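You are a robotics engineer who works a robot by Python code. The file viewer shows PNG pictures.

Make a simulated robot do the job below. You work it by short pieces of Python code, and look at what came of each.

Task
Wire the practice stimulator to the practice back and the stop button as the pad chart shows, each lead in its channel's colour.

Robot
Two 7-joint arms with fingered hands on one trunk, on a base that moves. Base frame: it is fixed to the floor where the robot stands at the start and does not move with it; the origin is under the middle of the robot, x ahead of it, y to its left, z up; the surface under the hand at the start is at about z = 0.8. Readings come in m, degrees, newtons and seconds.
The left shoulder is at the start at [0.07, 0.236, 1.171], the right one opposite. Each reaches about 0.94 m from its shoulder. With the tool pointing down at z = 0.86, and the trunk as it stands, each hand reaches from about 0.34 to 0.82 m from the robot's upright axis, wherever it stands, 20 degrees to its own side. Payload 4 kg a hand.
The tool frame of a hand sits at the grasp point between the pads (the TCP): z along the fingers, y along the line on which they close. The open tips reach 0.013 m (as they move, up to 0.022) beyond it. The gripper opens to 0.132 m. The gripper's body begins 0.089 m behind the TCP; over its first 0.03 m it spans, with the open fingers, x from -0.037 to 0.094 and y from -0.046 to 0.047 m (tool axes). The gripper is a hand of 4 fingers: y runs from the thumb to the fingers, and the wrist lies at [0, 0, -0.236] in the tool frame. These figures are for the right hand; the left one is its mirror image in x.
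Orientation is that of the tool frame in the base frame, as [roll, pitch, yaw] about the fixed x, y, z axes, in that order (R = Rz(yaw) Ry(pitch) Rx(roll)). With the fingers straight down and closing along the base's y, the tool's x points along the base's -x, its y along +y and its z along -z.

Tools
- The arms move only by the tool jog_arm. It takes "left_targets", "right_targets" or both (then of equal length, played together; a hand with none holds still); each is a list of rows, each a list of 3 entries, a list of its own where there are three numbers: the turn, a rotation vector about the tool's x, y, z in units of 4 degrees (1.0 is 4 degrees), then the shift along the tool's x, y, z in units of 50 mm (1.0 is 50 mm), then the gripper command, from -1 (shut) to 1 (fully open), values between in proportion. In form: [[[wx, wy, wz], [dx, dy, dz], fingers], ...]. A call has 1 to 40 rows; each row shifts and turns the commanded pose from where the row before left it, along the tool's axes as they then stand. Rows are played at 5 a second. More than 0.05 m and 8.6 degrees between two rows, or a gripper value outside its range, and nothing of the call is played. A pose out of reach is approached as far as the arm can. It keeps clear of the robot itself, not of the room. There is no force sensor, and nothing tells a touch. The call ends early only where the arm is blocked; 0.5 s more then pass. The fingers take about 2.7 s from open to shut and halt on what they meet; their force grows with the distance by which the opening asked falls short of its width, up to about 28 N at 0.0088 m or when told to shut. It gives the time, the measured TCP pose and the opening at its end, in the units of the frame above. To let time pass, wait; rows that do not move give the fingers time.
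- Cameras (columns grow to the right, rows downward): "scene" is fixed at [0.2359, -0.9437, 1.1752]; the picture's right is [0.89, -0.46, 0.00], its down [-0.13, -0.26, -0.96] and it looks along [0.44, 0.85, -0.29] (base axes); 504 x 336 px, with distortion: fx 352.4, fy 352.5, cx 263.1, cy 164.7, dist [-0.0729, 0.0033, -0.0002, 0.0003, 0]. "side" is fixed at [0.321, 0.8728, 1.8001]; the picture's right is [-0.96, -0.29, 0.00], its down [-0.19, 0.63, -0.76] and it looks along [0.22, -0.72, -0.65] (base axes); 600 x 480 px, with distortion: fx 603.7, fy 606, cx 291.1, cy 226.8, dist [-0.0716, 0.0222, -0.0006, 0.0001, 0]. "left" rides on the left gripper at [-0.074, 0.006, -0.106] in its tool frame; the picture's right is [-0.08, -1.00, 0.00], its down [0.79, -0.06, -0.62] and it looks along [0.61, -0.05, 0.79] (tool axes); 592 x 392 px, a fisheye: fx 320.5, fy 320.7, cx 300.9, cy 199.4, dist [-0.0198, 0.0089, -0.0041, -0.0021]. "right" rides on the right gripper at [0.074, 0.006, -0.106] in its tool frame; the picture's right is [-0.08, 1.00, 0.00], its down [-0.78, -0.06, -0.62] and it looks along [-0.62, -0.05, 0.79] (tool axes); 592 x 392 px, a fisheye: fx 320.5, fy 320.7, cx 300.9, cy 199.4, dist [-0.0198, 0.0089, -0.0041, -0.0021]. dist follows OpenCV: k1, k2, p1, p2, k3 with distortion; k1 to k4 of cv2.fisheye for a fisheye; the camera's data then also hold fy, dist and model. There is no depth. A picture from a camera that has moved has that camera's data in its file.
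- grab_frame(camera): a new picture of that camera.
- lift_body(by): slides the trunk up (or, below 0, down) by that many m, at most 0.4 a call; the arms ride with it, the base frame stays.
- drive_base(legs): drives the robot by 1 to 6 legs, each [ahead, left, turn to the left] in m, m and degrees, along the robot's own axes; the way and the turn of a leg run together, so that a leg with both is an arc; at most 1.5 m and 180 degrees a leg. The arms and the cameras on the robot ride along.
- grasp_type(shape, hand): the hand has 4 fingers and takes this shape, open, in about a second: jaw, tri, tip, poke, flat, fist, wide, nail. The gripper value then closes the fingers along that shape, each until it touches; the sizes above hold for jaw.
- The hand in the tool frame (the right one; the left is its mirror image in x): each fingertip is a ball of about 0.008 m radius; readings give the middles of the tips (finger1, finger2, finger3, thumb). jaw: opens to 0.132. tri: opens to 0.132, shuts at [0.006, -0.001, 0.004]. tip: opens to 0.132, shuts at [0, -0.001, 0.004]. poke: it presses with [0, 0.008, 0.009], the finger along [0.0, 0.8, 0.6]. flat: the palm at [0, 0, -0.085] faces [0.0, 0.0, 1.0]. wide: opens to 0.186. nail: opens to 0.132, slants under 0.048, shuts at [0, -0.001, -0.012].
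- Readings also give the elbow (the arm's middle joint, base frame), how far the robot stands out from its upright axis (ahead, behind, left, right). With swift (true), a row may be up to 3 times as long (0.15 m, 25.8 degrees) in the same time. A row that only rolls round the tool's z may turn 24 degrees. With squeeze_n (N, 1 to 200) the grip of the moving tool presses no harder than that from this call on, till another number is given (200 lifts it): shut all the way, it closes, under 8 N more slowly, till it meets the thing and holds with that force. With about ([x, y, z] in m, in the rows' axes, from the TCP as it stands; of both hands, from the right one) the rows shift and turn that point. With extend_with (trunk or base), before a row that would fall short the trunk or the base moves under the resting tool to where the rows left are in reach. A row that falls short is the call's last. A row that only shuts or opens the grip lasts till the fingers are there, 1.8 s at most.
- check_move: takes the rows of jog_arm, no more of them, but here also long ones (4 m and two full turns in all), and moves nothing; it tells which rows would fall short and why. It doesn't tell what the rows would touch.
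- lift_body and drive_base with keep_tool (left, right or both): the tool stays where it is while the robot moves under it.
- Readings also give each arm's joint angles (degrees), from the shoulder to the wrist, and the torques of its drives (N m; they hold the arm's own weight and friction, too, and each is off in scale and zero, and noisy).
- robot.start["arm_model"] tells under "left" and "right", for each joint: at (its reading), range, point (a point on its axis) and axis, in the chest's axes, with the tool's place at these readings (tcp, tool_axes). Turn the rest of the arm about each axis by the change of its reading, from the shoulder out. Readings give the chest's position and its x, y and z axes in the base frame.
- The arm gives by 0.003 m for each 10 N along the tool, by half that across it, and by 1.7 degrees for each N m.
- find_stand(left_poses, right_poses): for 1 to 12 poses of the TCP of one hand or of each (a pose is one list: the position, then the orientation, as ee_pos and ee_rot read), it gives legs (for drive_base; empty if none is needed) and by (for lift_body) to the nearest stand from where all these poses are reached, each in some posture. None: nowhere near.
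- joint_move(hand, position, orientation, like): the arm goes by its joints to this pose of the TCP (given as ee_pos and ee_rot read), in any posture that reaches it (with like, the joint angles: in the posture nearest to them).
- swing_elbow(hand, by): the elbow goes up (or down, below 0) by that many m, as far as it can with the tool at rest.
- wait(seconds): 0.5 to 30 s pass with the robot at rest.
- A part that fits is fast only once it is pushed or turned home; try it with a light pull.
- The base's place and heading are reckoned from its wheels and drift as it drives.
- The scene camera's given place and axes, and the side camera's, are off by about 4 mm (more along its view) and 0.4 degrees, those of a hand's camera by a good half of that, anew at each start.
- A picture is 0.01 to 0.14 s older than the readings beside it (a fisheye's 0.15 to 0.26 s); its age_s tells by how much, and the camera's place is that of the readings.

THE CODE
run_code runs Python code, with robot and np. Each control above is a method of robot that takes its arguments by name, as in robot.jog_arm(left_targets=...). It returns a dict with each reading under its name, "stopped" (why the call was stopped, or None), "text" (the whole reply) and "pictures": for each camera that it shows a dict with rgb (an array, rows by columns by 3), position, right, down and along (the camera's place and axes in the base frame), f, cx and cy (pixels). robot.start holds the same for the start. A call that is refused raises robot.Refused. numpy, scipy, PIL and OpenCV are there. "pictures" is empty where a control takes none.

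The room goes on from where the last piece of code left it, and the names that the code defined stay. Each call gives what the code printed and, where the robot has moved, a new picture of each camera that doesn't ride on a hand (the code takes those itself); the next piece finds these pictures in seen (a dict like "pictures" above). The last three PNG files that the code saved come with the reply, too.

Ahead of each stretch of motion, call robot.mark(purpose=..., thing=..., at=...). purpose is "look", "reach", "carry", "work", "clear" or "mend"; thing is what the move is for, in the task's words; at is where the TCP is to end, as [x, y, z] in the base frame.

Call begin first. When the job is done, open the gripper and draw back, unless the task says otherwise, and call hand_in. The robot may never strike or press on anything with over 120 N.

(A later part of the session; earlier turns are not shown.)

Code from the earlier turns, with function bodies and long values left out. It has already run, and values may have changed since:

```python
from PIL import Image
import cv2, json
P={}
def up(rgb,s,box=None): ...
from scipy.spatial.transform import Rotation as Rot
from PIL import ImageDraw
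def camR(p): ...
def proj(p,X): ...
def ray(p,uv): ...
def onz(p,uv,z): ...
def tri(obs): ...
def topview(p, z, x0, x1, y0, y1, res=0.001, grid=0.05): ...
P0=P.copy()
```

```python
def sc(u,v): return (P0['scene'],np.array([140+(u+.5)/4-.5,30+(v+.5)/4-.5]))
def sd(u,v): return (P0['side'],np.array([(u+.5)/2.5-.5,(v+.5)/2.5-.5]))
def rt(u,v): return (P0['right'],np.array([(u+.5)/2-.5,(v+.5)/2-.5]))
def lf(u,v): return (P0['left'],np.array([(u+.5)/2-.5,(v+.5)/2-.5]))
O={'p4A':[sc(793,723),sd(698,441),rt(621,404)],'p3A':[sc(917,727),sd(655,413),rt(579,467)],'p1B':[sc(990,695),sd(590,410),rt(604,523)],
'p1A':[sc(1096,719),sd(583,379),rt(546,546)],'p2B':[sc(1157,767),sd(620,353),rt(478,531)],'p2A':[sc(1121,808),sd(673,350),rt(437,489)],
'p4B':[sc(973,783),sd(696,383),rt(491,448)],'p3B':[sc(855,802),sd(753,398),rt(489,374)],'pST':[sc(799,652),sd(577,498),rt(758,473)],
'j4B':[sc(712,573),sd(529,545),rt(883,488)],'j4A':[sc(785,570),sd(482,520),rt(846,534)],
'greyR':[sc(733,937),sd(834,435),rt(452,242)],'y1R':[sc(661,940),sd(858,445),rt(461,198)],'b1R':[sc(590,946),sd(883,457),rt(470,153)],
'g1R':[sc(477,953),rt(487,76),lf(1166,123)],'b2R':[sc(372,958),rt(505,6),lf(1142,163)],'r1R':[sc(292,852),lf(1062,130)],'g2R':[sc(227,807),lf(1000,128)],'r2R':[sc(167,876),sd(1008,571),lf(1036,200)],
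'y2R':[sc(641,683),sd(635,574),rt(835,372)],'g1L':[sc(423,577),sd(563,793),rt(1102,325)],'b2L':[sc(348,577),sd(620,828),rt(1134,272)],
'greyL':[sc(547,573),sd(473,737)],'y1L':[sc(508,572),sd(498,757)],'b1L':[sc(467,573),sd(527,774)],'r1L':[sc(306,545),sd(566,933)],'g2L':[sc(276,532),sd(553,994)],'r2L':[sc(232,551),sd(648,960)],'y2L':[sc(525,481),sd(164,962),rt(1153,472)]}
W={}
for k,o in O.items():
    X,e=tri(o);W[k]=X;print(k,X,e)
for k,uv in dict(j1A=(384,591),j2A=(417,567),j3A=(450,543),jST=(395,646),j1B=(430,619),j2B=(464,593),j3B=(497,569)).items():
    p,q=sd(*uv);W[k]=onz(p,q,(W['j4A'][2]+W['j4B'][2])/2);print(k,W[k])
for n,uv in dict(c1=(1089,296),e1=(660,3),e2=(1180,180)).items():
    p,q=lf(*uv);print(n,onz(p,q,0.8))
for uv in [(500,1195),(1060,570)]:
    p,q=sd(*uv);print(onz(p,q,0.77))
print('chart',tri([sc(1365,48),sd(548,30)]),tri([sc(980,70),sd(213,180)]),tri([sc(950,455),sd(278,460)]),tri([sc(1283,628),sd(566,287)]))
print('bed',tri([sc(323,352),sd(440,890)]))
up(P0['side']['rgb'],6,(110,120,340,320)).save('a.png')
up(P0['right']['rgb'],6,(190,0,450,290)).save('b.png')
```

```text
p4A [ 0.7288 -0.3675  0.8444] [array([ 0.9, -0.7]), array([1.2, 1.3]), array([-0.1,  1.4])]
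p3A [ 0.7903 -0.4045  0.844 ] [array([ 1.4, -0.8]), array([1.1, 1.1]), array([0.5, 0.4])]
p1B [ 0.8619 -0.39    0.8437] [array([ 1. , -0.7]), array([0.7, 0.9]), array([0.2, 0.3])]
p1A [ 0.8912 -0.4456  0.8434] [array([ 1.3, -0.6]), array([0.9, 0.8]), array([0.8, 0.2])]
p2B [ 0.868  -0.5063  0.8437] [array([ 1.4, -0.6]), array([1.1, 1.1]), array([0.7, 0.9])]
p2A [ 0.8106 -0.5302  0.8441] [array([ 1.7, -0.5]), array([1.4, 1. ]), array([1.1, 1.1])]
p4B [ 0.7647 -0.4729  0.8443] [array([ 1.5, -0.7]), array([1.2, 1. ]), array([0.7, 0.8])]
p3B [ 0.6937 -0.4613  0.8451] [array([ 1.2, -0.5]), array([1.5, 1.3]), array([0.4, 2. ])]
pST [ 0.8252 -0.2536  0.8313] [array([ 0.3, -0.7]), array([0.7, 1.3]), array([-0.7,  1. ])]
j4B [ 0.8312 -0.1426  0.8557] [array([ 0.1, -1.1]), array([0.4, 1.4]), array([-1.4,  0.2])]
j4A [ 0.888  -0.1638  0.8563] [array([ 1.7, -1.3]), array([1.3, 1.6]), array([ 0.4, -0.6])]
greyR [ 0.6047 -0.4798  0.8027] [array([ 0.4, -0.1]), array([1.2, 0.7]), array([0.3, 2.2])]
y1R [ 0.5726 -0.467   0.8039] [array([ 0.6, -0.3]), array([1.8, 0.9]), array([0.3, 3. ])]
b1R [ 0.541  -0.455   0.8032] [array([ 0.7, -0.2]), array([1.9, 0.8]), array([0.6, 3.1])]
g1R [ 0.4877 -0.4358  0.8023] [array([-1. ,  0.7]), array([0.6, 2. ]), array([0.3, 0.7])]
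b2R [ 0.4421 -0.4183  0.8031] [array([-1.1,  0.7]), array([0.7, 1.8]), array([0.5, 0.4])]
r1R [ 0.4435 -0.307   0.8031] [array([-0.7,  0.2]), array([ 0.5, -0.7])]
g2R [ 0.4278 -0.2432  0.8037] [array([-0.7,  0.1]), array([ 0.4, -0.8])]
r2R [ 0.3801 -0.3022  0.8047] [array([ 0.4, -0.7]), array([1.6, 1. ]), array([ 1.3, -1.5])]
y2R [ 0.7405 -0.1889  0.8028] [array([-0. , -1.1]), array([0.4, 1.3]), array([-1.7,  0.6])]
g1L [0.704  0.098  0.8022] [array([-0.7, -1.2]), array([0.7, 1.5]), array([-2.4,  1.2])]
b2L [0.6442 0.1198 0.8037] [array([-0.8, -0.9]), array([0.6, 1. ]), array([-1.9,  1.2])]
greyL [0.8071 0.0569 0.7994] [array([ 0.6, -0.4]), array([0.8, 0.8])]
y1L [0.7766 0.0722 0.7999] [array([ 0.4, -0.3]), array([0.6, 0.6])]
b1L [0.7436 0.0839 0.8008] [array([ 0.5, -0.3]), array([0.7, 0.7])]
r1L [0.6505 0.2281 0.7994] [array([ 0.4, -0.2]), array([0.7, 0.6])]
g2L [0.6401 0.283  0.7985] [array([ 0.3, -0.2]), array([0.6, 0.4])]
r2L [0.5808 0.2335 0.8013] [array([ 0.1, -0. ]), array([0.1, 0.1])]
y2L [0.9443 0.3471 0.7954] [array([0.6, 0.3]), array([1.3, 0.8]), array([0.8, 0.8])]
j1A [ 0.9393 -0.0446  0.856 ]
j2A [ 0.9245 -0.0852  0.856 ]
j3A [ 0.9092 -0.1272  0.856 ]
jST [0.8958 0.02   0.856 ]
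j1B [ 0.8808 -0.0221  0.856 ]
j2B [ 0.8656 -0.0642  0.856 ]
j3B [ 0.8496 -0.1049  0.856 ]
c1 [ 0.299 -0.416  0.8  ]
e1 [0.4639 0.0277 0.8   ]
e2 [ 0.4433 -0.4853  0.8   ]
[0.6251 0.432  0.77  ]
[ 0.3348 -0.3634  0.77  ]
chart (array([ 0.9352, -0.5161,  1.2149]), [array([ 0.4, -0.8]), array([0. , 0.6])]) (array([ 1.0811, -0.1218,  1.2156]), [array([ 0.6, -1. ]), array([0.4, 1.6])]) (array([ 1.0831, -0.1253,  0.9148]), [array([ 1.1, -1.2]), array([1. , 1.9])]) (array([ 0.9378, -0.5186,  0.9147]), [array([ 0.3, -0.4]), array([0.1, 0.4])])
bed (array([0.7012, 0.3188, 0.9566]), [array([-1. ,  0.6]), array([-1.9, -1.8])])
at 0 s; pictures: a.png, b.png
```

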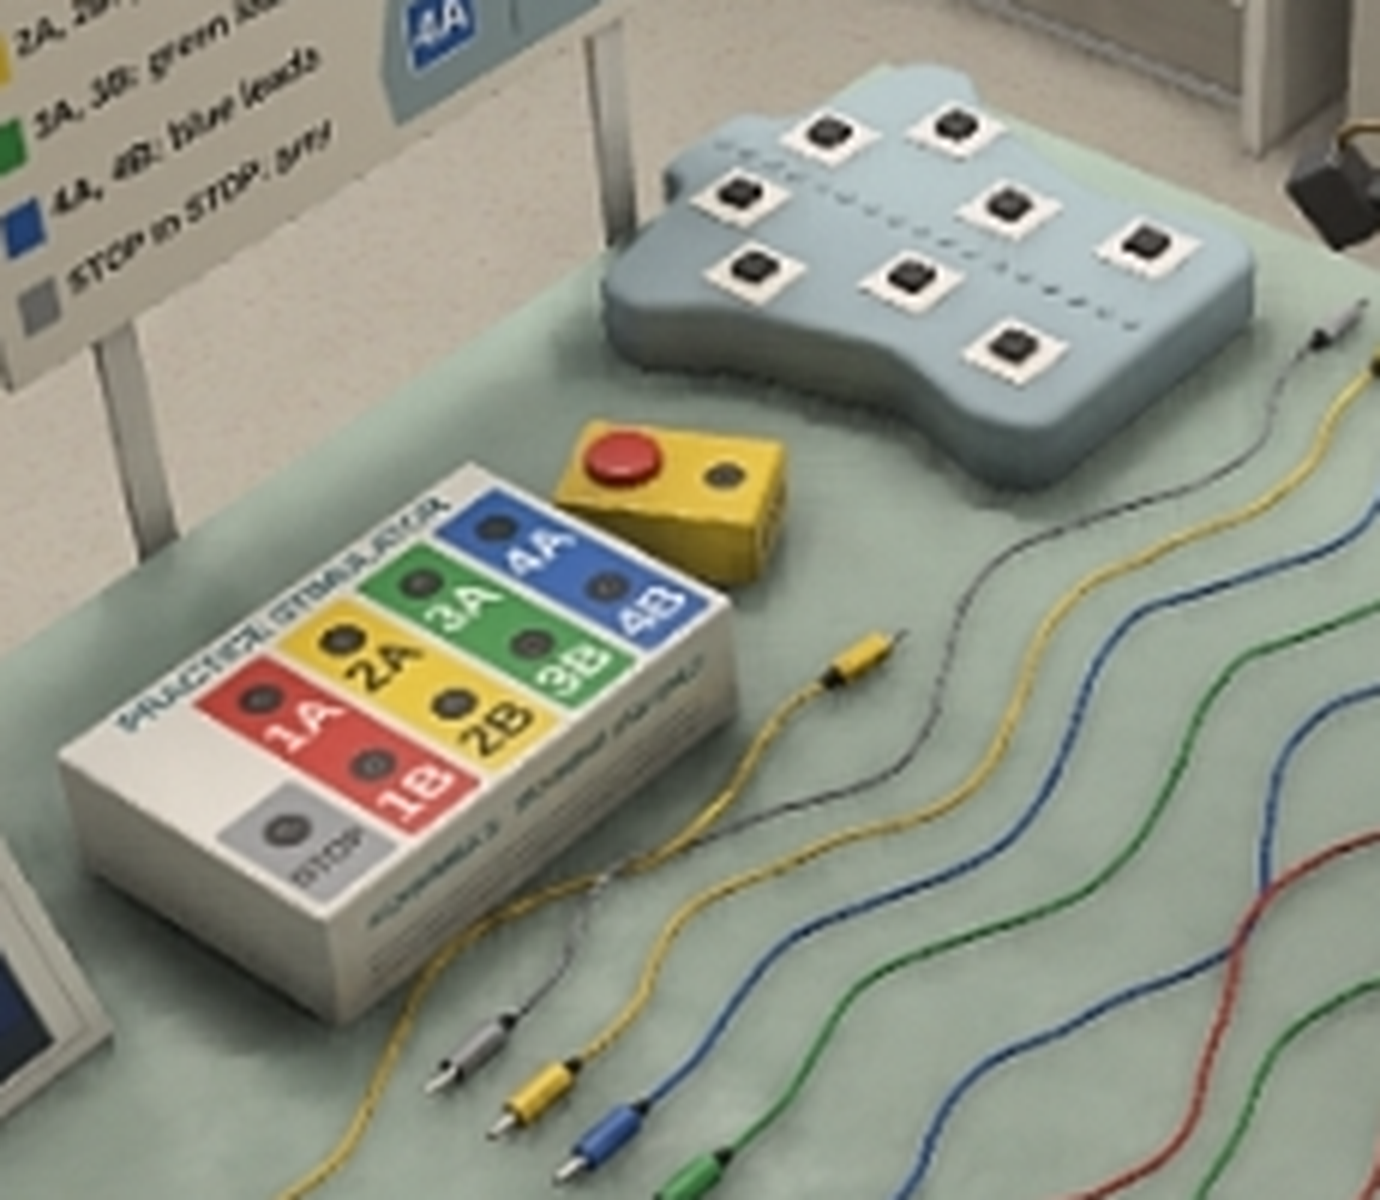

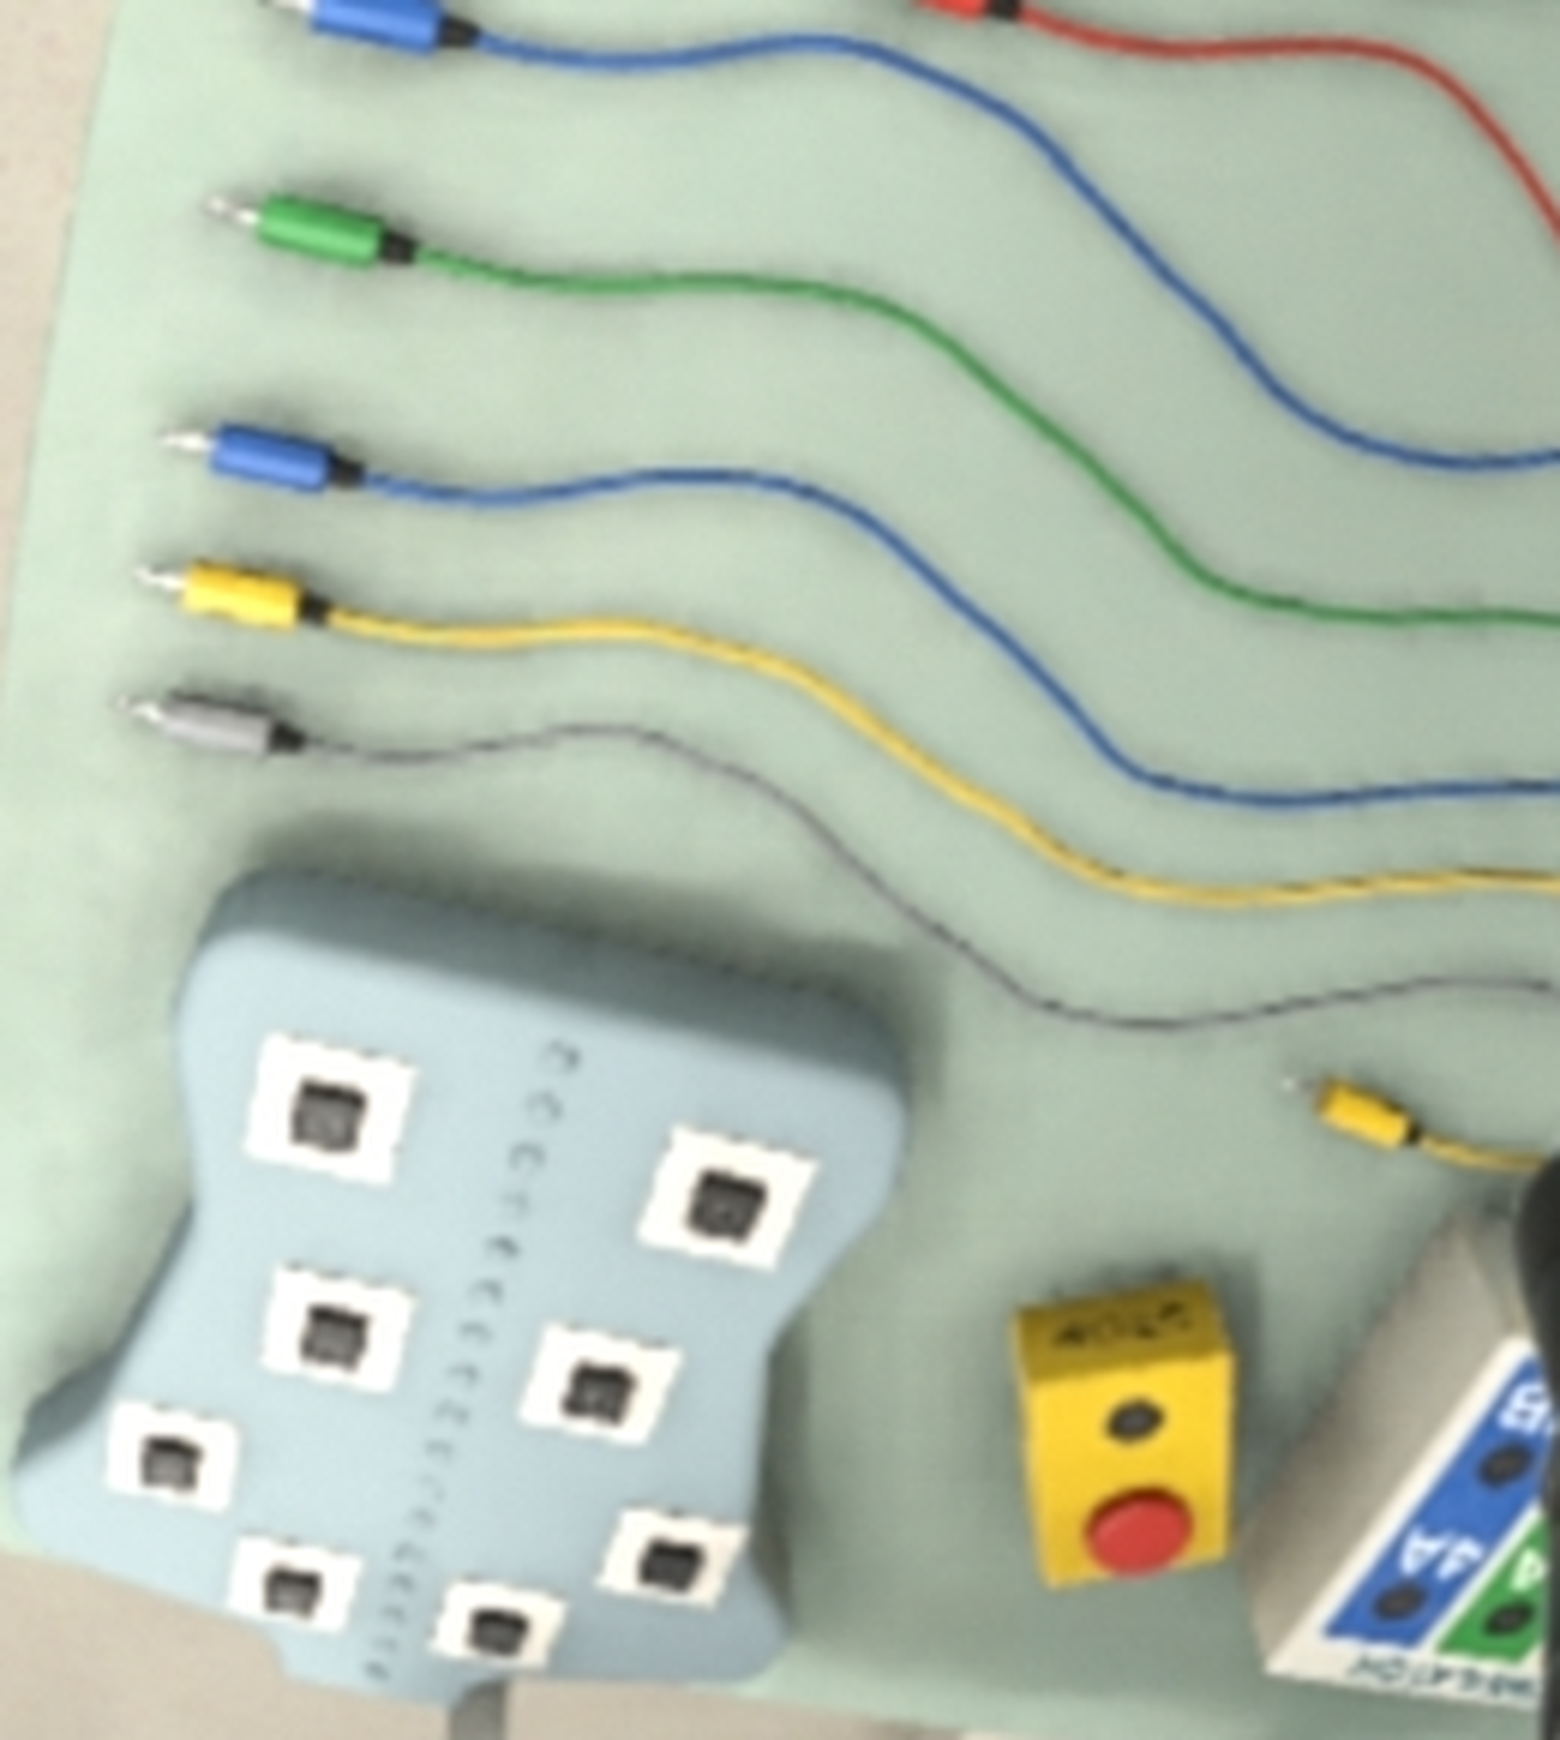

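```python
AM=robot.start['arm_model']
def rod(ax,t):
    x,y,z=ax;K=np.array([[0,-z,y],[z,0,-x],[-y,x,0]]);return np.eye(3)+np.sin(t)*K+(1-np.cos(t))*K@K
class Arm:
    def __init__(s,h):
        m=AM[h];s.at=np.radians(m['at']);s.lim=np.radians(m['range']);s.pt=np.array(m['point']);s.ax=np.array(m['axis']);s.ax/=np.linalg.norm(s.ax,axis=1)[:,None]
        s.tcp=np.array(m['tcp']);u,_,vt=np.linalg.svd(np.array(m['tool_axes']).T);s.R=u@vt
    def fk(s,q):
        R=np.eye(3);t=np.zeros(3);ps=[];axs=[]
        for i in range(7):
            ps.append(R@s.pt[i]+t);axs.append(R@s.ax[i])
            Ri=rod(s.ax[i],q[i]-s.at[i]);t=t+R@(s.pt[i]-Ri@s.pt[i]);R=R@Ri
        return R@s.tcp+t,R@s.R,np.array(ps),np.array(axs)
    def ik(s,p,R,q0,n=60,mid=0.05):
        q=q0.copy();c=s.lim.mean(1);hw=(s.lim[:,1]-s.lim[:,0])/2
        for it in range(n):
            P_,R_,ps,axs=s.fk(q)
            e=np.r_[p-P_,0.3*Rot.from_matrix(R@R_.T).as_rotvec()]
            J=np.vstack([np.cross(axs,P_-ps).T,0.3*axs.T])
            Ji=J.T@np.linalg.inv(J@J.T+1e-4*np.eye(6))
            g=-((q-c)/hw)**7*mid*4
            dq=Ji@e+(np.eye(7)-Ji@J)@g*(it<n-6)
            m=np.abs(dq).max()
            if m>0.3:dq*=0.3/m
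            q=np.clip(q+dq,s.lim[:,0],s.lim[:,1])
            if m<1e-4:break
        marg=np.degrees(np.minimum(q-s.lim[:,0],s.lim[:,1]-q)).min()
        return q,np.linalg.norm(e),marg
ARM={h:Arm(h) for h in ('left','right')}
SG={'left':-1,'right':1}
Zv=np.array([0,0,1.])
PHI=np.radians(-20.5);U=np.array([np.cos(PHI),np.sin(PHI),0]);V=np.array([-np.sin(PHI),np.cos(PHI),0])
def pickR(h,a,th,roll=0):
    th=np.radians(th);z=np.sin(th)*a-np.cos(th)*Zv;x=SG[h]*(np.cos(th)*a+np.sin(th)*Zv);R=np.c_[x,np.cross(z,x),z]
    if roll:
        R2=rod(a,np.radians(roll))@R
        R=R2 if R2[2,1]>0 else rod(a,-np.radians(roll))@R
    return R
def insR(h,az,th):
    # az: heading (deg, base frame) in which the fingers point
    f=np.array([np.cos(np.radians(az)),np.sin(np.radians(az)),0]);th=np.radians(th)
    z=np.cos(th)*f-np.sin(th)*Zv;x=SG[h]*(-np.cos(th)*Zv-np.sin(th)*f);return np.c_[x,np.cross(z,x),z]
for k in W: print(k,np.round([W[k]@U,W[k]@V,W[k][2]],3),end='; ')
def tochest(p,R,st):
    u,v,hd,zc=st;Rb=rod(Zv,PHI+np.radians(hd));o=U*u+V*v+Zv*zc
    return Rb.T@(p-o),Rb.T@R
rng=np.random.default_rng(0)
def best(h,p,R,st,seeds):
    pc,Rc=tochest(p,R,st);out=[]
    for q0 in seeds:
        q,e,m=ARM[h].ik(pc,Rc,q0)
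        if e<1e-3: out.append((m,q))
    return sorted(out,key=lambda t:-t[0])
seeds=[np.radians(s) for s in ([30,30,0,90,0,0,0],[60,40,-40,90,-30,30,60],[60,40,40,90,-30,-30,-60],[0,60,40,90,-30,30,-60],[20,70,-40,90,-40,-30,60],[139,22,-98,110,-80,46,-92],[-20,140,24,98,-70,49,40])]
st=(0.12,0.08,0,1.3)
for h,k,R in [('right','r2R',pickR('right',-V,48)),('right','greyR',pickR('right',-V,48)),('right','p1A',insR('right',10,48)),('left','r2L',pickR('left',V,48)),('left','greyL',pickR('left',V,48)),('left','j4A',insR('left',-55,48))]:
    print('\n',h,k)
    for m,q in best(h,W[k],R,st,seeds)[:4]: print(round(m),np.round(np.degrees(q)),ARM[h].fk(q)[2][3])
```

```text
p4A [ 0.811 -0.089  0.844]; p3A [ 0.882 -0.102  0.844]; p1B [ 0.944 -0.063  0.844]; p1A [ 0.991 -0.105  0.843]; p2B [ 0.99  -0.17   0.844]; p2A [ 0.945 -0.213  0.844]; p4B [ 0.882 -0.175  0.844]; p3B [ 0.811 -0.189  0.845]; pST [0.862 0.051 0.831]; j4B [0.829 0.158 0.856]; j4A [0.889 0.158 0.856]; greyR [ 0.734 -0.238  0.803]; y1R [ 0.7   -0.237  0.804]; b1R [ 0.666 -0.237  0.803]; g1R [ 0.609 -0.237  0.802]; b2R [ 0.561 -0.237  0.803]; r1R [ 0.523 -0.132  0.803]; g2R [ 0.486 -0.078  0.804]; r2R [ 0.462 -0.15   0.805]; y2R [0.76  0.082 0.803]; g1L [0.625 0.338 0.802]; b2L [0.561 0.338 0.804]; greyL [0.736 0.336 0.799]; y1L [0.702 0.34  0.8  ]; b1L [0.667 0.339 0.801]; r1L [0.529 0.441 0.799]; g2L [0.5   0.489 0.799]; r2L [0.462 0.422 0.801]; y2L [0.763 0.656 0.795]; j1A [0.895 0.287 0.856]; j2A [0.896 0.244 0.856]; j3A [0.896 0.199 0.856]; jST [0.832 0.332 0.856]; j1B [0.833 0.288 0.856]; j2B [0.833 0.243 0.856]; j3B [0.833 0.199 0.856]; 
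 right r2R
1 [  84.  -10. -145.   99.  -83.    3.   20.] [ 0.4008 -0.1551 -0.0588]
1 [  84.  -10. -145.   99.  -83.    3.   20.] [ 0.4008 -0.1551 -0.0588]
1 [  84.  -10. -145.   99.  -83.    3.   20.] [ 0.4008 -0.1551 -0.0588]

 right greyR
9 [ 58.   4. -57.  23. -75. -85. -81.] [ 0.3707 -0.2357 -0.1698]
1 [ 59. -22.  65.  26.  74.  25.  97.] [ 0.3588 -0.131  -0.1589]

 right p1A

 left r2L
0 [  84.    7. -147.  106.  -84.  -12.   16.] [ 0.4085  0.2626 -0.0632]
0 [  84.    7. -147.  106.  -84.  -12.   16.] [ 0.4085  0.2626 -0.0632]
0 [  84.    7. -147.  106.  -84.  -12.   16.] [ 0.4085  0.2626 -0.0632]

 left greyL
20 [ 56.  -2. -51.  22. -63. -93. -90.] [ 0.3655  0.2017 -0.1759]
4 [ 65. -19.  98.  13.  66.  58.  94.] [ 0.3724  0.1547 -0.1459]

 left j4A
47 [ 67.  24. -87.  59. -31. -10. -11.] [ 0.3718  0.3469 -0.1272]
47 [ 66.  24. -85.  59. -32. -11. -13.] [ 0.3699  0.3467 -0.132 ]
45 [ 57.  22. -65.  58. -37. -18. -27.] [ 0.3537  0.3388 -0.1692]
42 [ 52.  19. -53.  57. -40. -23. -36.] [ 0.3433  0.3284 -0.1911]
at 0 s; pictures: none, as the robot has not moved
```

```python
import time
def ikb(arm,p,R,Q0,n=50):
    # batch IK, p (N,3), R (N,3,3), Q0 (N,7)
    Q=Q0.copy();c=arm.lim.mean(1);hw=(arm.lim[:,1]-arm.lim[:,0])/2;N=len(Q)
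    for it in range(n):
        Rr=np.tile(np.eye(3),(N,1,1));t=np.zeros((N,3));ps=[];axs=[]
        for i in range(7):
            ps.append(Rr@arm.pt[i]+t);axs.append(Rr@arm.ax[i])
            x,y,z=arm.ax[i];K=np.array([[0,-z,y],[z,0,-x],[-y,x,0]]);a=(Q[:,i]-arm.at[i])[:,None,None]
            Ri=np.eye(3)+np.sin(a)*K+(1-np.cos(a))*(K@K)
            t=t+np.einsum('nij,nj->ni',Rr,arm.pt[i]-Ri@arm.pt[i]);Rr=Rr@Ri
        Pp=Rr@arm.tcp+t;Rt=Rr@arm.R;ps=np.stack(ps,1);axs=np.stack(axs,1)
        e=np.c_[p-Pp,0.3*Rot.from_matrix(R@Rt.transpose(0,2,1)).as_rotvec()]
        if it==n-1:break
        J=np.concatenate([np.cross(axs,Pp[:,None]-ps),0.3*axs],2).transpose(0,2,1)
        Ji=J.transpose(0,2,1)@np.linalg.inv(J@J.transpose(0,2,1)+1e-4*np.eye(6))
        dl=np.maximum(0,np.radians(35)-(Q-arm.lim[:,0]));du=np.maximum(0,np.radians(35)-(arm.lim[:,1]-Q))
        g=(dl**2-du**2)*1.2*(it<n-8)
        dq=np.einsum('nij,nj->ni',Ji,e)+np.einsum('nij,nj->ni',np.eye(7)-Ji@J,g)
        m=np.abs(dq).max(1,keepdims=True);dq*=np.minimum(1,0.3/(m+1e-9))
        Q=np.clip(Q+dq,arm.lim[:,0],arm.lim[:,1])
    marg=np.degrees(np.minimum(Q-arm.lim[:,0],arm.lim[:,1]-Q)).min(1)
    marg[np.linalg.norm(e,axis=1)>1e-3]=-9
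    return Q,marg,ps[:,3]
def mapm(h,R,xs,ys,z,seeds):
    G=np.array([[x,y,z] for x in xs for y in ys]);N=len(G);S=len(seeds)
    Q,m,el=ikb(ARM[h],np.repeat(G,S,0),np.tile(R,(N*S,1,1)),np.tile(np.array(seeds),(N,1)))
    return m.reshape(len(xs),len(ys),S)
xs=np.arange(0.25,0.66,0.05);ys=np.arange(-0.55,0.01,0.05)
sd1=[np.radians(s) for s in ([56,5,-51,42,-63,-80,-80],[60,20,-20,70,-40,-80,-80],[30,20,0,90,-30,-60,-60],[80,10,-120,90,-70,0,20])]
t0=time.time()
for th in (40,48):
  for zc in (1.15,1.25,1.35,1.44):
    m=mapm('right',pickR('right',np.array([0,-1.,0]),th),xs,ys,0.805-zc,sd1)
    print('th',th,'zc',zc,'ys',np.round(ys,2));
    for x,r in zip(xs,m.max(2)): print('%.2f'%x,' '.join('%3d'%v for v in r))
print(time.time()-t0)
```

```text
th 40 zc 1.15 ys [-0.55 -0.5  -0.45 -0.4  -0.35 -0.3  -0.25 -0.2  -0.15 -0.1  -0.05  0.  ]
0.25  -9  -9  -9  -9  -9  -9   1   6   4  -9  -9  -9
0.30   0  -9  -9  -9   1   4   8  12   7   0  -9  -9
0.35  -9  -9  -9   0   1   4   7  11   8   2  -9  -9
0.40  -9  -9  -9   0   2   3   6   8   9   2  -9  -9
0.45  -9  -9   0   2   2   3   5   7   7   2  -9  -9
0.50   0   0   1   2   3   3   4   5   4   1  -9  -9
0.55   3   2   1   2   2   3   3   2   0  -9  -9  -9
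0.60   6   3   2   1   1   1   0  -9  -9  -9  -9  -9
0.65  14   8   4   0  -9  -9  -9  -9   2   4   1  -9
th 40 zc 1.25 ys [-0.55 -0.5  -0.45 -0.4  -0.35 -0.3  -0.25 -0.2  -0.15 -0.1  -0.05  0.  ]
0.25  16  12   6  -9  -9   1   5   7   3  -9  -9  -9
0.30  14   9   3   0   0   1   4   7   6   0  -9  -9
0.35  12   7   2   1   1   2   4   7   6   1  -9  -9
0.40  11   6   2   2   3   3   5   6   5   2  -9  -9
0.45  11   7   3   3   4   5   5   4   3   1  -9  -9
0.50  13   8   4   4   4   4   4   3   1  -9  -9  -9
0.55  16  11   7   4   3   3   2   0  -9  -9  -9  -9
0.60  23  16  11   7   4   2   0  -9  -9   7   5  -9
0.65  34  28  21  16  12   9  12  14  13   8  -9  -9
th 40 zc 1.35 ys [-0.55 -0.5  -0.45 -0.4  -0.35 -0.3  -0.25 -0.2  -0.15 -0.1  -0.05  0.  ]
0.25  30  22  16  10   4   0   2   2   1  -9  -9  -9
0.30  27  20  15   9   4   2   3   3   1   0  -9  -9
0.35  26  19  14   9   5   4   4   3   1   0  -9  -9
0.40  26  19  14  10   6   4   4   3   1  -9  -9  -9
0.45  27  20  15  11   7   4   3   2   0  -9  -9   0
0.50  31  23  17  13   9   7   4   3   2   2   4   5
0.55  34  30  23  17  13  10   8   7   8  11   7  -9
0.60  39  36  33  28  24  22  22  21  16   6  -9  -9
0.65  11  24  28  29  29  28  22  -9  -9  -9  -9  -9
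th 40 zc 1.44 ys [-0.55 -0.5  -0.45 -0.4  -0.35 -0.3  -0.25 -0.2  -0.15 -0.1  -0.05  0.  ]
0.25  41  35  27  20  14  10   7   4   1   0   0   1
0.30  41  34  27  20  15  11   8   5   3   2   2   4
0.35  41  34  27  21  16  12   9   7   5   4   5   7
0.40  41  35  29  23  17  14  11   9   8   8  10   6
0.45  43  38  33  27  21  17  14  13  13  15  10  -9
0.50  46  41  37  33  28  25  23  24  19  13  -9  -9
0.55  33  38  40  39  37  33  27  22  12  -9  -9  -9
0.60  -9  -9  20  23  23  17  -9  -9  -9  -9  -9  -9
0.65  -9  -9  -9  -9  -9  -9  -9  -9  -9  -9  -9  -9
th 48 zc 1.15 ys [-0.55 -0.5  -0.45 -0.4  -0.35 -0.3  -0.25 -0.2  -0.15 -0.1  -0.05  0.  ]
0.25   4  -9  -9  -9  -9   2   6   3  -9  -9  -9  -9
0.30   1  -9  -9  -9  -9   4   8   6   0  -9  -9  -9
0.35  -9  -9  -9  -9  -9   2   6   7   1  -9  -9  -9
0.40  -9  -9  -9  -9  -9   1   3   5   2  -9  -9  -9
0.45  -9  -9  -9  -9   0   0   2   3   1  -9  -9  -9
0.50   0  -9  -9   0   0   0   1   0  -9  -9  -9  -9
0.55   3  -9  -9  -9   0   0  -9  -9  -9  -9  -9  -9
0.60   7   2  -9  -9  -9  -9  -9  -9  -9  -9  -9  -9
0.65  14   8   4   0  -9  -9  -9   0   4   0  -9  -9
th 48 zc 1.25 ys [-0.55 -0.5  -0.45 -0.4  -0.35 -0.3  -0.25 -0.2  -0.15 -0.1  -0.05  0.  ]
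0.25  14   7   0  -9  -9   0   3   3  -9  -9  -9  -9
0.30  12   6  -9  -9  -9   0   2   3   0  -9  -9  -9
0.35  11   5  -9  -9  -9   0   2   2   0  -9  -9  -9
0.40  10   5   0   0   0   0   2   1   0  -9  -9  -9
0.45  11   5   0   0   1   1   0   0  -9  -9  -9  -9
0.50  12   7   2   0   0   0  -9  -9  -9  -9  -9  -9
0.55  15  10   5   2  -9  -9  -9  -9  -9  -9  -9   0
0.60  22  15  10   6   3   0  -9  -9   7   4   1  -9
0.65  34  28  22  17  14  15  14  12  11  -9  -9  -9
th 48 zc 1.35 ys [-0.55 -0.5  -0.45 -0.4  -0.35 -0.3  -0.25 -0.2  -0.15 -0.1  -0.05  0.  ]
0.25  23  16   9   3  -9  -9  -9   0  -9  -9  -9  -9
0.30  21  15   9   4  -9   0   0  -9  -9  -9  -9  -9
0.35  21  15   9   4   0   0   0  -9  -9  -9  -9  -9
0.40  22  15  10   6   1   0  -9  -9  -9  -9  -9  -9
0.45  24  17  12   8   4   0  -9  -9  -9  -9  -9   0
0.50  28  20  14  10   7   4   2   0   0   1   4  -9
0.55  34  28  21  15  11   8   6   8  12  10  -9  -9
0.60  35  36  32  28  26  24  21  18   6  -9  -9  -9
0.65  -9  15  22  24  21   8  -9  -9  -9  -9  -9  -9
th 48 zc 1.44 ys [-0.55 -0.5  -0.45 -0.4  -0.35 -0.3  -0.25 -0.2  -0.15 -0.1  -0.05  0.  ]
0.25  34  26  18  13   9   5   1  -9  -9  -9  -9  -9
0.30  34  27  19  14   9   6   3   0  -9  -9   0   2
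0.35  35  28  21  15  11   7   5   3   2   2   3   3
0.40  37  31  24  17  13  10   7   6   5   8   9  -9
0.45  40  35  29  23  18  14  12  13  15  12  -9  -9
0.50  44  39  35  31  27  25  25  20  15  -9  -9  -9
0.55  28  31  32  31  30  29  23  -9  -9  -9  -9  -9
0.60  -9  -9  -9  -9  -9  -9  -9  -9  -9  -9  -9  -9
0.65  -9  -9  -9  -9  -9  -9  -9  -9  -9  -9  -9  -9
2.1506152153015137
at 0 s; pictures: none, as the robot has not moved
```

```python
sdR=[np.radians(s) for s in ([56,5,-51,42,-63,-80,-80],[60,20,-20,50,-20,-20,0],[30,20,0,90,-30,-60,-60],[66,24,-85,59,-32,-11,-13])]
PH=np.degrees(PHI)
def marg(h,poses,st):
    pc=[tochest(p,R,st) for p,R in poses];S=len(sdR)
    Q,m,el=ikb(ARM[h],np.repeat([a for a,b in pc],S,0),np.repeat([b for a,b in pc],S,0),np.tile(np.array(sdR),(len(pc),1)))
    m=m.reshape(-1,S);i=m.argmax(1);return m.max(1),Q.reshape(-1,S,7)[np.arange(len(pc)),i]
for st in [(0.15,0.09,0,1.25),(0.15,0.09,0,1.35),(0.2,0.09,0,1.3),(0.2,0.09,0,1.36),(0.25,0.09,0,1.42)]:
    print(st)
    ks=['pST','p4A','p3A','p1B','p1A','p2B','p2A','p4B','p3B']
    for az in (0,20,40,60):
        m,Q=marg('right',[(W[k]+[0,0,0.02],insR('right',PH+az,46)) for k in ks],st)
        m2,Q=marg('left',[(W[k]+[0,0,0.02],insR('left',PH-az,46)) for k in ['j4A','j1A','j4B','jST']],st)
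        print(' az',az,m.round(),m2.round())
    print(' pickR',marg('right',[(W[k],pickR('right',-V,46,4)) for k in ['y2R','greyR','y1R','b1R','g1R','b2R','r1R','g2R','r2R']],st)[0].round(),
      'L',marg('left',[(W[k],pickR('left',V,46,4)) for k in ['y2L','greyL','y1L','b1L','g1L','b2L','r1L','g2L','r2L']],st)[0].round())
a=up(P0['left']['rgb'],7,(390,0,500,70));b=up(P0['right']['rgb'],7,(440,0,560,90));c=up(P0['side']['rgb'],7,(290,240,390,310));d=up(P0['side']['rgb'],7,(170,235,270,305))
im=Image.new('RGB',(1620,1130));im.paste(a,(0,0));im.paste(b,(780,0));im.paste(c,(0,500));im.paste(d,(780,635));im.save('a.png')
```

```text
(0.15, 0.09, 0, 1.25)
 az 0 [42. 42. 47. 47. 46. 50. 50. 48. 42.] [40. 45. 42. 45.]
 az 20 [49. 43. 50. 50. 47. 45. 50. 51. 45.] [46. 48. 44. 47.]
 az 40 [50. 50. 49. 48. 29. 27. 43. 49. 52.] [47. 47. 48. 49.]
 az 60 [47. 46. 43. 30. -9. -9. -9. 42. 44.] [44. 42. 45. 43.]
 pickR [-9.  0. -9.  0.  2.  2.  4.  4.  4.] L [30. -9. -9. -9.  0.  3.  1.  0.  0.]
(0.15, 0.09, 0, 1.35)
 az 0 [39. 53. 57. 43. 33. 35. 53. 64. 53.] [41. 56. 47. 55.]
 az 20 [46. 55. 61. 48. 24. 22. 45. 64. 56.] [48. 61. 54. 58.]
 az 40 [48. 60. 59. 36. -9. -9. 23. 57. 61.] [49. 58. 57. 60.]
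 az 60 [44. 55. 41. -9. -9. -9. -9. 31. 54.] [44. 36. 55. 53.]
 pickR [-9. 22. 10.  7.  3.  1.  0. -9.  1.] L [23. 20.  9.  4.  0.  0.  2.  5.  1.]
(0.2, 0.09, 0, 1.3)
 az 0 [45. 37. 51. 54. 52. 56. 57. 51. 37.] [47. 52. 44. 39.]
 az 20 [53. 40. 52. 56. 56. 56. 58. 54. 41.] [54. 54. 43. 43.]
 az 40 [57. 44. 56. 54. 47. 42. 53. 56. 49.] [54. 54. 47. 49.]
 az 60 [53. 53. 50. 48. 21. -9. 30. 48. 51.] [49. 48. 51. 50.]
 pickR [-9.  2.  0.  1.  2.  2.  3.  2.  3.] L [30. -9. -9. -9.  1.  2.  1.  0. -9.]
(0.2, 0.09, 0, 1.36)
 az 0 [43. 45. 58. 50. 48. 54. 64. 58. 45.] [46. 60. 51. 46.]
 az 20 [50. 47. 60. 55. 50. 48. 61. 62. 49.] [53. 62. 50. 50.]
 az 40 [53. 52. 60. 55. 33. 28. 46. 60. 57.] [55. 61. 54. 57.]
 az 60 [52. 56. 55. 34. -9. -9. -9. 52. 55.] [52. 54. 57. 56.]
 pickR [-9. 10.  7.  5.  2.  1.  0. -9.  1.] L [39.  7.  4.  1. -9.  0.  1.  6.  0.]
(0.25, 0.09, 0, 1.42)
 az 0 [43. 46. 58. 52. 50. 56. 63. 58. 46.] [47. 58. 51. 47.]
 az 20 [50. 47. 60. 56. 53. 53. 62. 62. 50.] [54. 60. 51. 50.]
 az 40 [54. 53. 57. 57. 42. 36. 51. 58. 56.] [56. 58. 55. 56.]
 az 60 [53. 53. 53. 43. -9. -9. 24. 53. 53.] [54. 54. 53. 54.]
 pickR [-9. 16. 12. 10.  8.  6. -9. -9. -9.] L [41. 16.  9.  6.  4.  1.  8. 12.  5.]
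at 0 s; pictures: a.png
```

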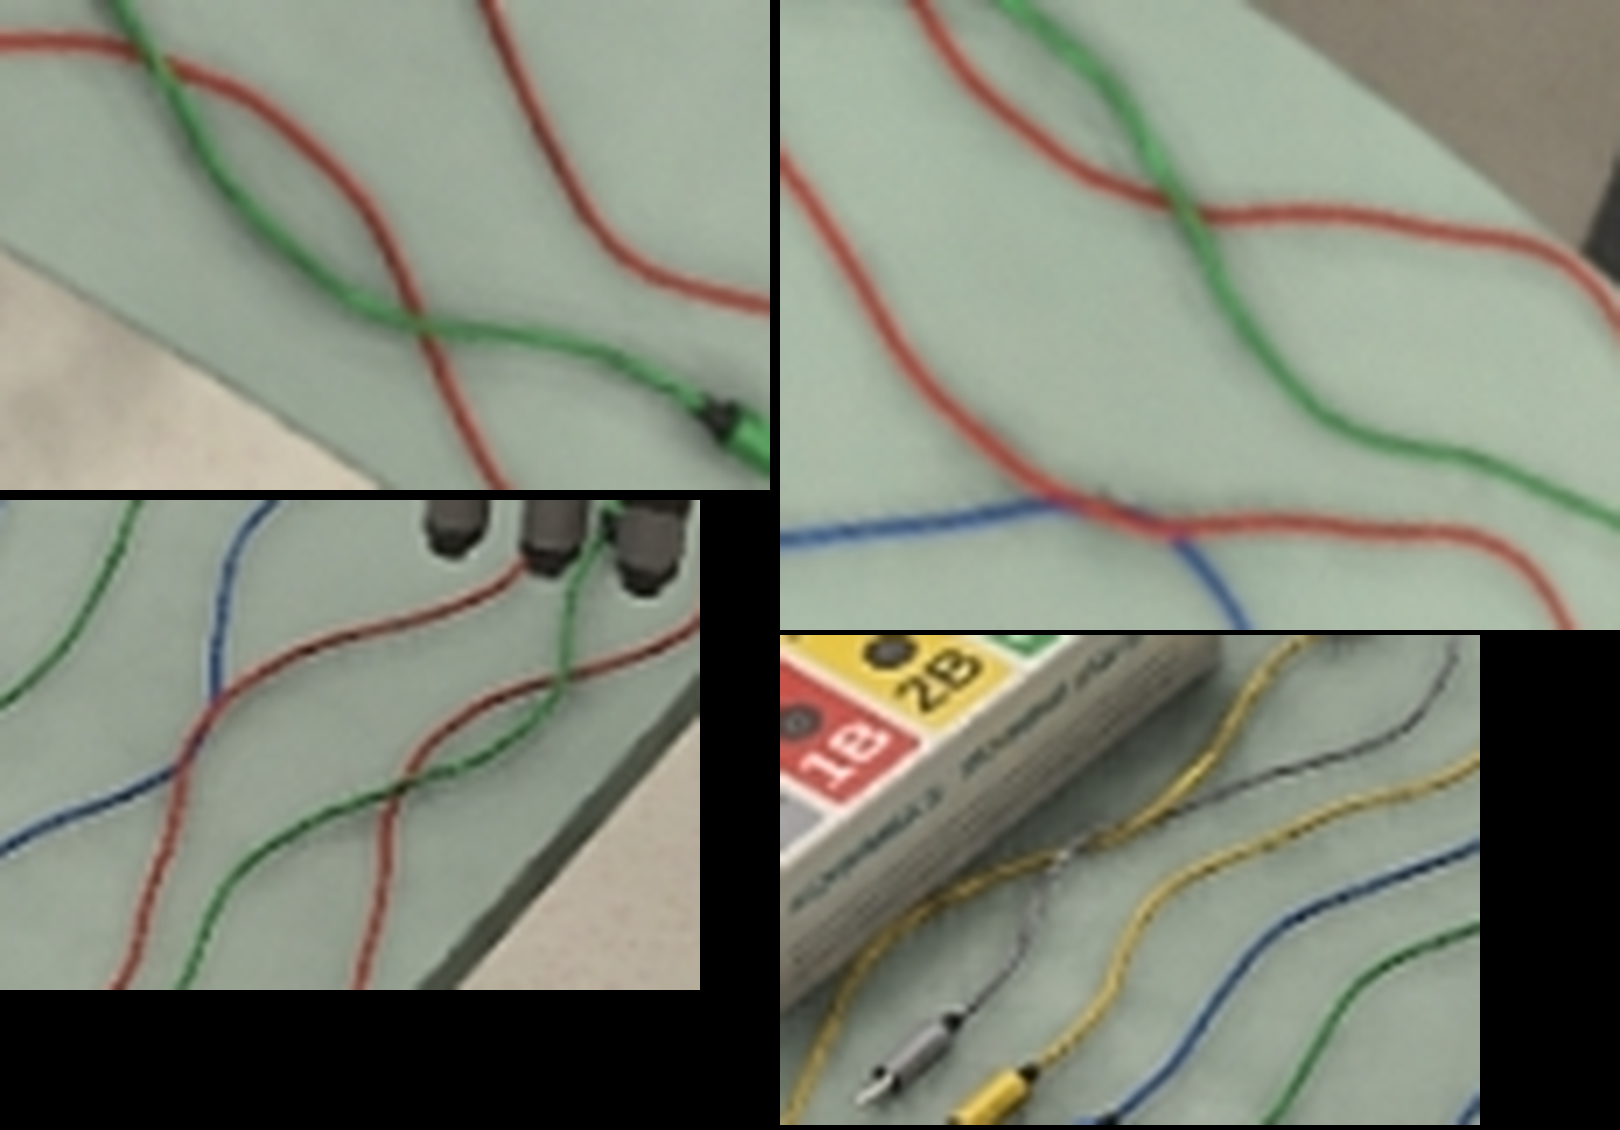

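```python
S={}
def upd(r):
    S.update({k:v for k,v in r.items() if k not in('pictures','text')});
    if r.get('stopped'): print('STOPPED:',r['stopped'])
    return r
upd(robot.start)
def pose(h): return np.array(S[h+'_ee_pos'],float),Rot.from_euler('xyz',S[h+'_ee_rot'],degrees=True).as_matrix()
def eul(R): return Rot.from_matrix(R).as_euler('xyz',degrees=True).round(2).tolist()
def T(p): p=np.asarray(p);return np.stack([p@U,p@V,p[...,2]],-1)
def B(u,v,z): return U*u+V*v+Zv*z
def show(hs=('left','right')):
    for h in hs:
        print(h,'uvz',T(pose(h)[0]),'rot',S[h+'_ee_rot'],'w',S[h+'_grip_width'],'q',S[h+'_joint angles'])
    print('t',S['t'],'base',S['robot x, y, heading'],'chest',T(np.array(S['chest position'])))
def leg_to(u,v,hd=0):
    x,y,h=S['robot x, y, heading'];w=np.radians(PH+hd-h);d=B(u,v,0)-[x,y,0]
    d=rod(Zv,-np.radians(h)-w/2)@d/np.sinc(w/2/np.pi)
    return [round(float(d[0]),4),round(float(d[1]),4),round(float(np.degrees(w)),2)]
robot.mark(purpose='reach',thing='grey lead',at=W['greyR'].round(3).tolist())
r=upd(robot.grasp_type(shape='tip',hand='right'));print(S['right_fingertips'],S['right_grip_width'])
r=upd(robot.grasp_type(shape='tip',hand='left'));print(S['left_fingertips'])
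l=leg_to(0.2,0.05);print(l)
r=upd(robot.drive_base(legs=[l]));print(r['text']);show()
def grab(c):
    r=robot.grab_frame(camera=c);return r['pictures'][c]
P1={c:grab(c) for c in ('left','right')}
up(P1['left']['rgb'],2).save('l.png');up(P1['right']['rgb'],2).save('r.png')
```

```text
[[0.023, 0.0986, -0.0093], [-0.0006, 0.0743, 0.005], [-0.0224, 0.0998, -0.0089], [-0.0005, -0.0756, 0.0037]] 0.1319
[[-0.0233, 0.0981, -0.0084], [-0.0003, 0.0747, 0.0048], [0.0233, 0.0978, -0.0079], [0.0004, -0.0758, 0.0027]]
[0.2073, 0.0089, -20.5]
t: 4.1
left_ee_pos: [0.6085, -0.1169, 1.1314]
left_ee_rot: [179.9, -0.1, 159.0]
left_grip_width: 0.1319
left_shape: tip
left_fingertips: [[-0.0232, 0.1027, -0.0123], [-0.0003, 0.0747, 0.0048], [0.0229, 0.1027, -0.0119], [-0.0004, -0.0756, 0.004]]
left_joint angles: [139.6, 21.8, -98.8, 110.3, -83.7, 46.5, -92.5]
left_joint torques: [16.16, 1.68, 7.25, -5.65, -0.18, 0.35, -0.01]
left_elbow: [0.5948, 0.1832, 1.424]
right_ee_pos: [0.5427, -0.5469, 1.1145]
right_ee_rot: [179.9, -0.2, 158.9]
right_grip_width: 0.1318
right_shape: tip
right_fingertips: [[0.023, 0.0986, -0.0093], [-0.0006, 0.0743, 0.005], [-0.0224, 0.0998, -0.0089], [-0.0005, -0.0756, 0.0037]]
right_joint angles: [-20.0, 146.5, 23.9, 98.2, -70.8, 49.6, 39.9]
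right_joint torques: [15.85, 5.29, 5.19, -4.74, 0.15, 0.09, -0.08]
right_elbow: [0.2407, -0.4908, 1.4398]
trunk travel left (down, up): [-0.65, 0.29]
robot x, y, heading: [0.2041, -0.0246, -21.0]
stands out: [0.558, 0.288, 0.398, 0.5]
chest position: [0.2098, -0.0319, 1.17]
chest axes: [[0.9336, -0.3583, -0.004], [0.3583, 0.9336, 0.0011], [0.0034, -0.0024, 1.0]]
left uvz [0.6109 0.1036 1.1314] rot [179.9, -0.1, 159.0] w 0.1319 q [139.6, 21.8, -98.8, 110.3, -83.7, 46.5, -92.5]
right uvz [ 0.6999 -0.3222  1.1145] rot [179.9, -0.2, 158.9] w 0.1318 q [-20.0, 146.5, 23.9, 98.2, -70.8, 49.6, 39.9]
t 4.1 base [0.2041, -0.0246, -21.0] chest [0.2077 0.0436 1.17  ]
at 4 s; pictures: scene, side, l.png, r.png
```

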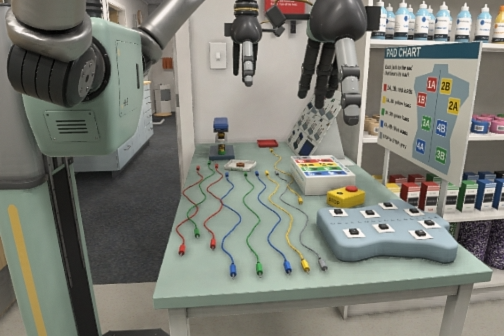

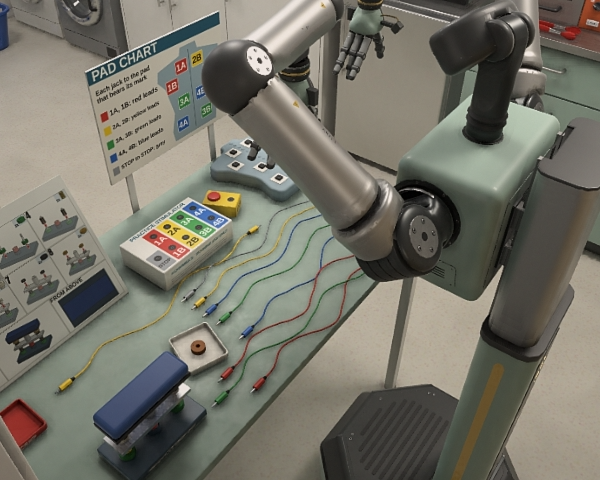

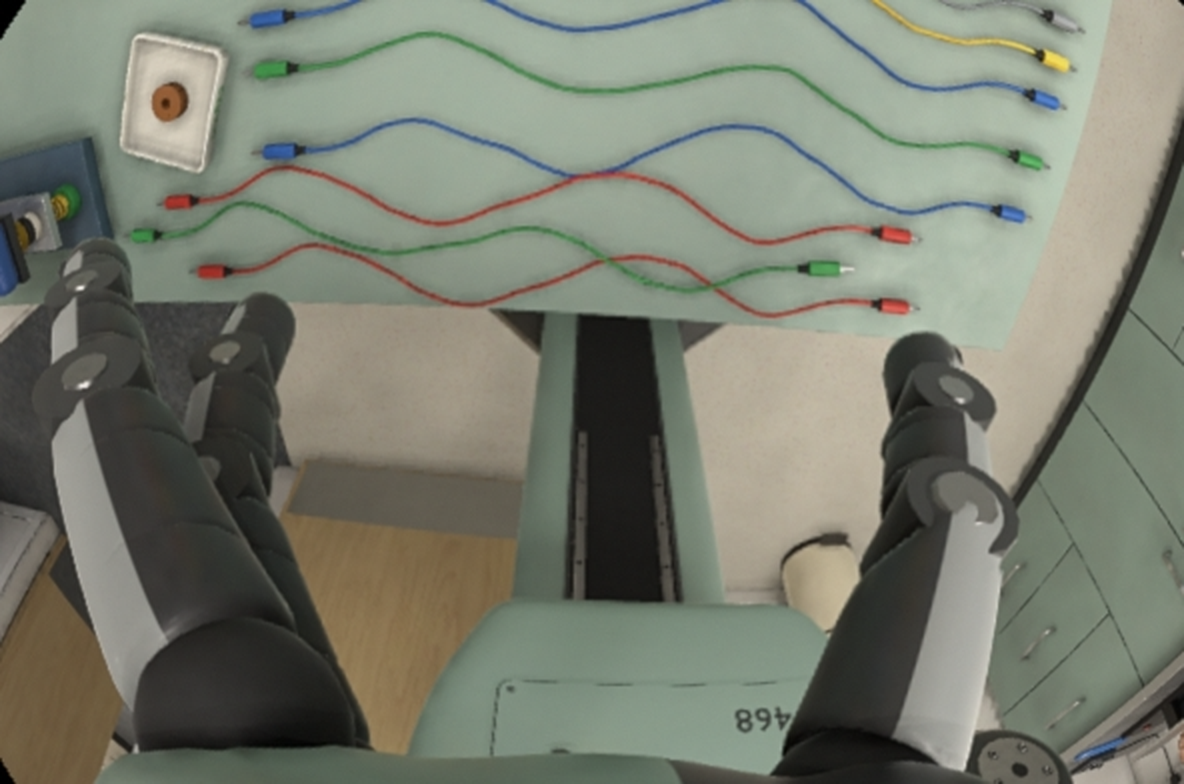

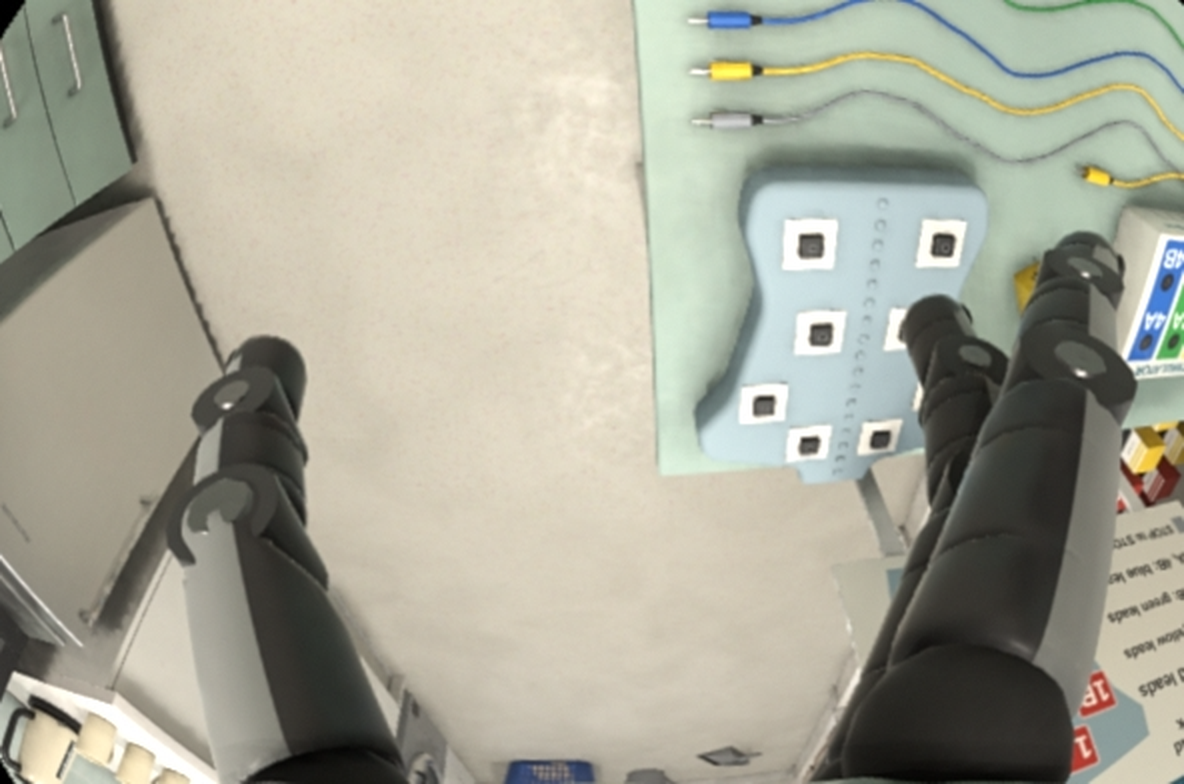

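```python
def tv(p,z,u0,u1,v0,v1,res=0.0005,grid=0.02,lab=True):
    us=np.arange(u1,u0,-res);vs=np.arange(v1,v0,-res)
    uu,vv=np.meshgrid(us,vs,indexing='ij');X=uu[...,None]*U+vv[...,None]*V+Zv*z
    uv=proj(p,X).astype(np.float32)
    im=Image.fromarray(cv2.remap(p['rgb'],uv[...,0],uv[...,1],cv2.INTER_CUBIC))
    if grid:
        d=ImageDraw.Draw(im,'RGBA')
        for x in np.arange(np.ceil(u0/grid)*grid,u1,grid):
            r=(u1-x)/res;d.line([(0,r),(im.width,r)],fill=(255,0,255,50));d.text((2,r),'%.3f'%x,fill=(255,0,255,255))
        for y in np.arange(np.ceil(v0/grid)*grid,v1,grid):
            c=(v1-y)/res;d.line([(c,0),(c,im.height)],fill=(255,0,255,50));d.text((c+2,2),'%.3f'%y,fill=(255,0,255,255))
    return im
def vstack(ims):
    w=max(i.width for i in ims);o=Image.new('RGB',(w,sum(i.height for i in ims)));y=0
    for i in ims:o.paste(i,(0,y));y+=i.height
    return o
def hstack(ims):
    h=max(i.height for i in ims);o=Image.new('RGB',(sum(i.width for i in ims),h));x=0
    for i in ims:o.paste(i,(x,0));x+=i.width
    return o
vstack([tv(P1['right'],0.802,0.64,0.86,-0.3,0.2,0.0004),tv(P0['right'],0.802,0.64,0.86,-0.3,0.2,0.0004)]).save('a.png')
tv(P1['left'],0.802,0.42,0.76,-0.3,0.56,0.0006).save('b.png')
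```

```text
at 4 s; pictures: a.png, b.png
```

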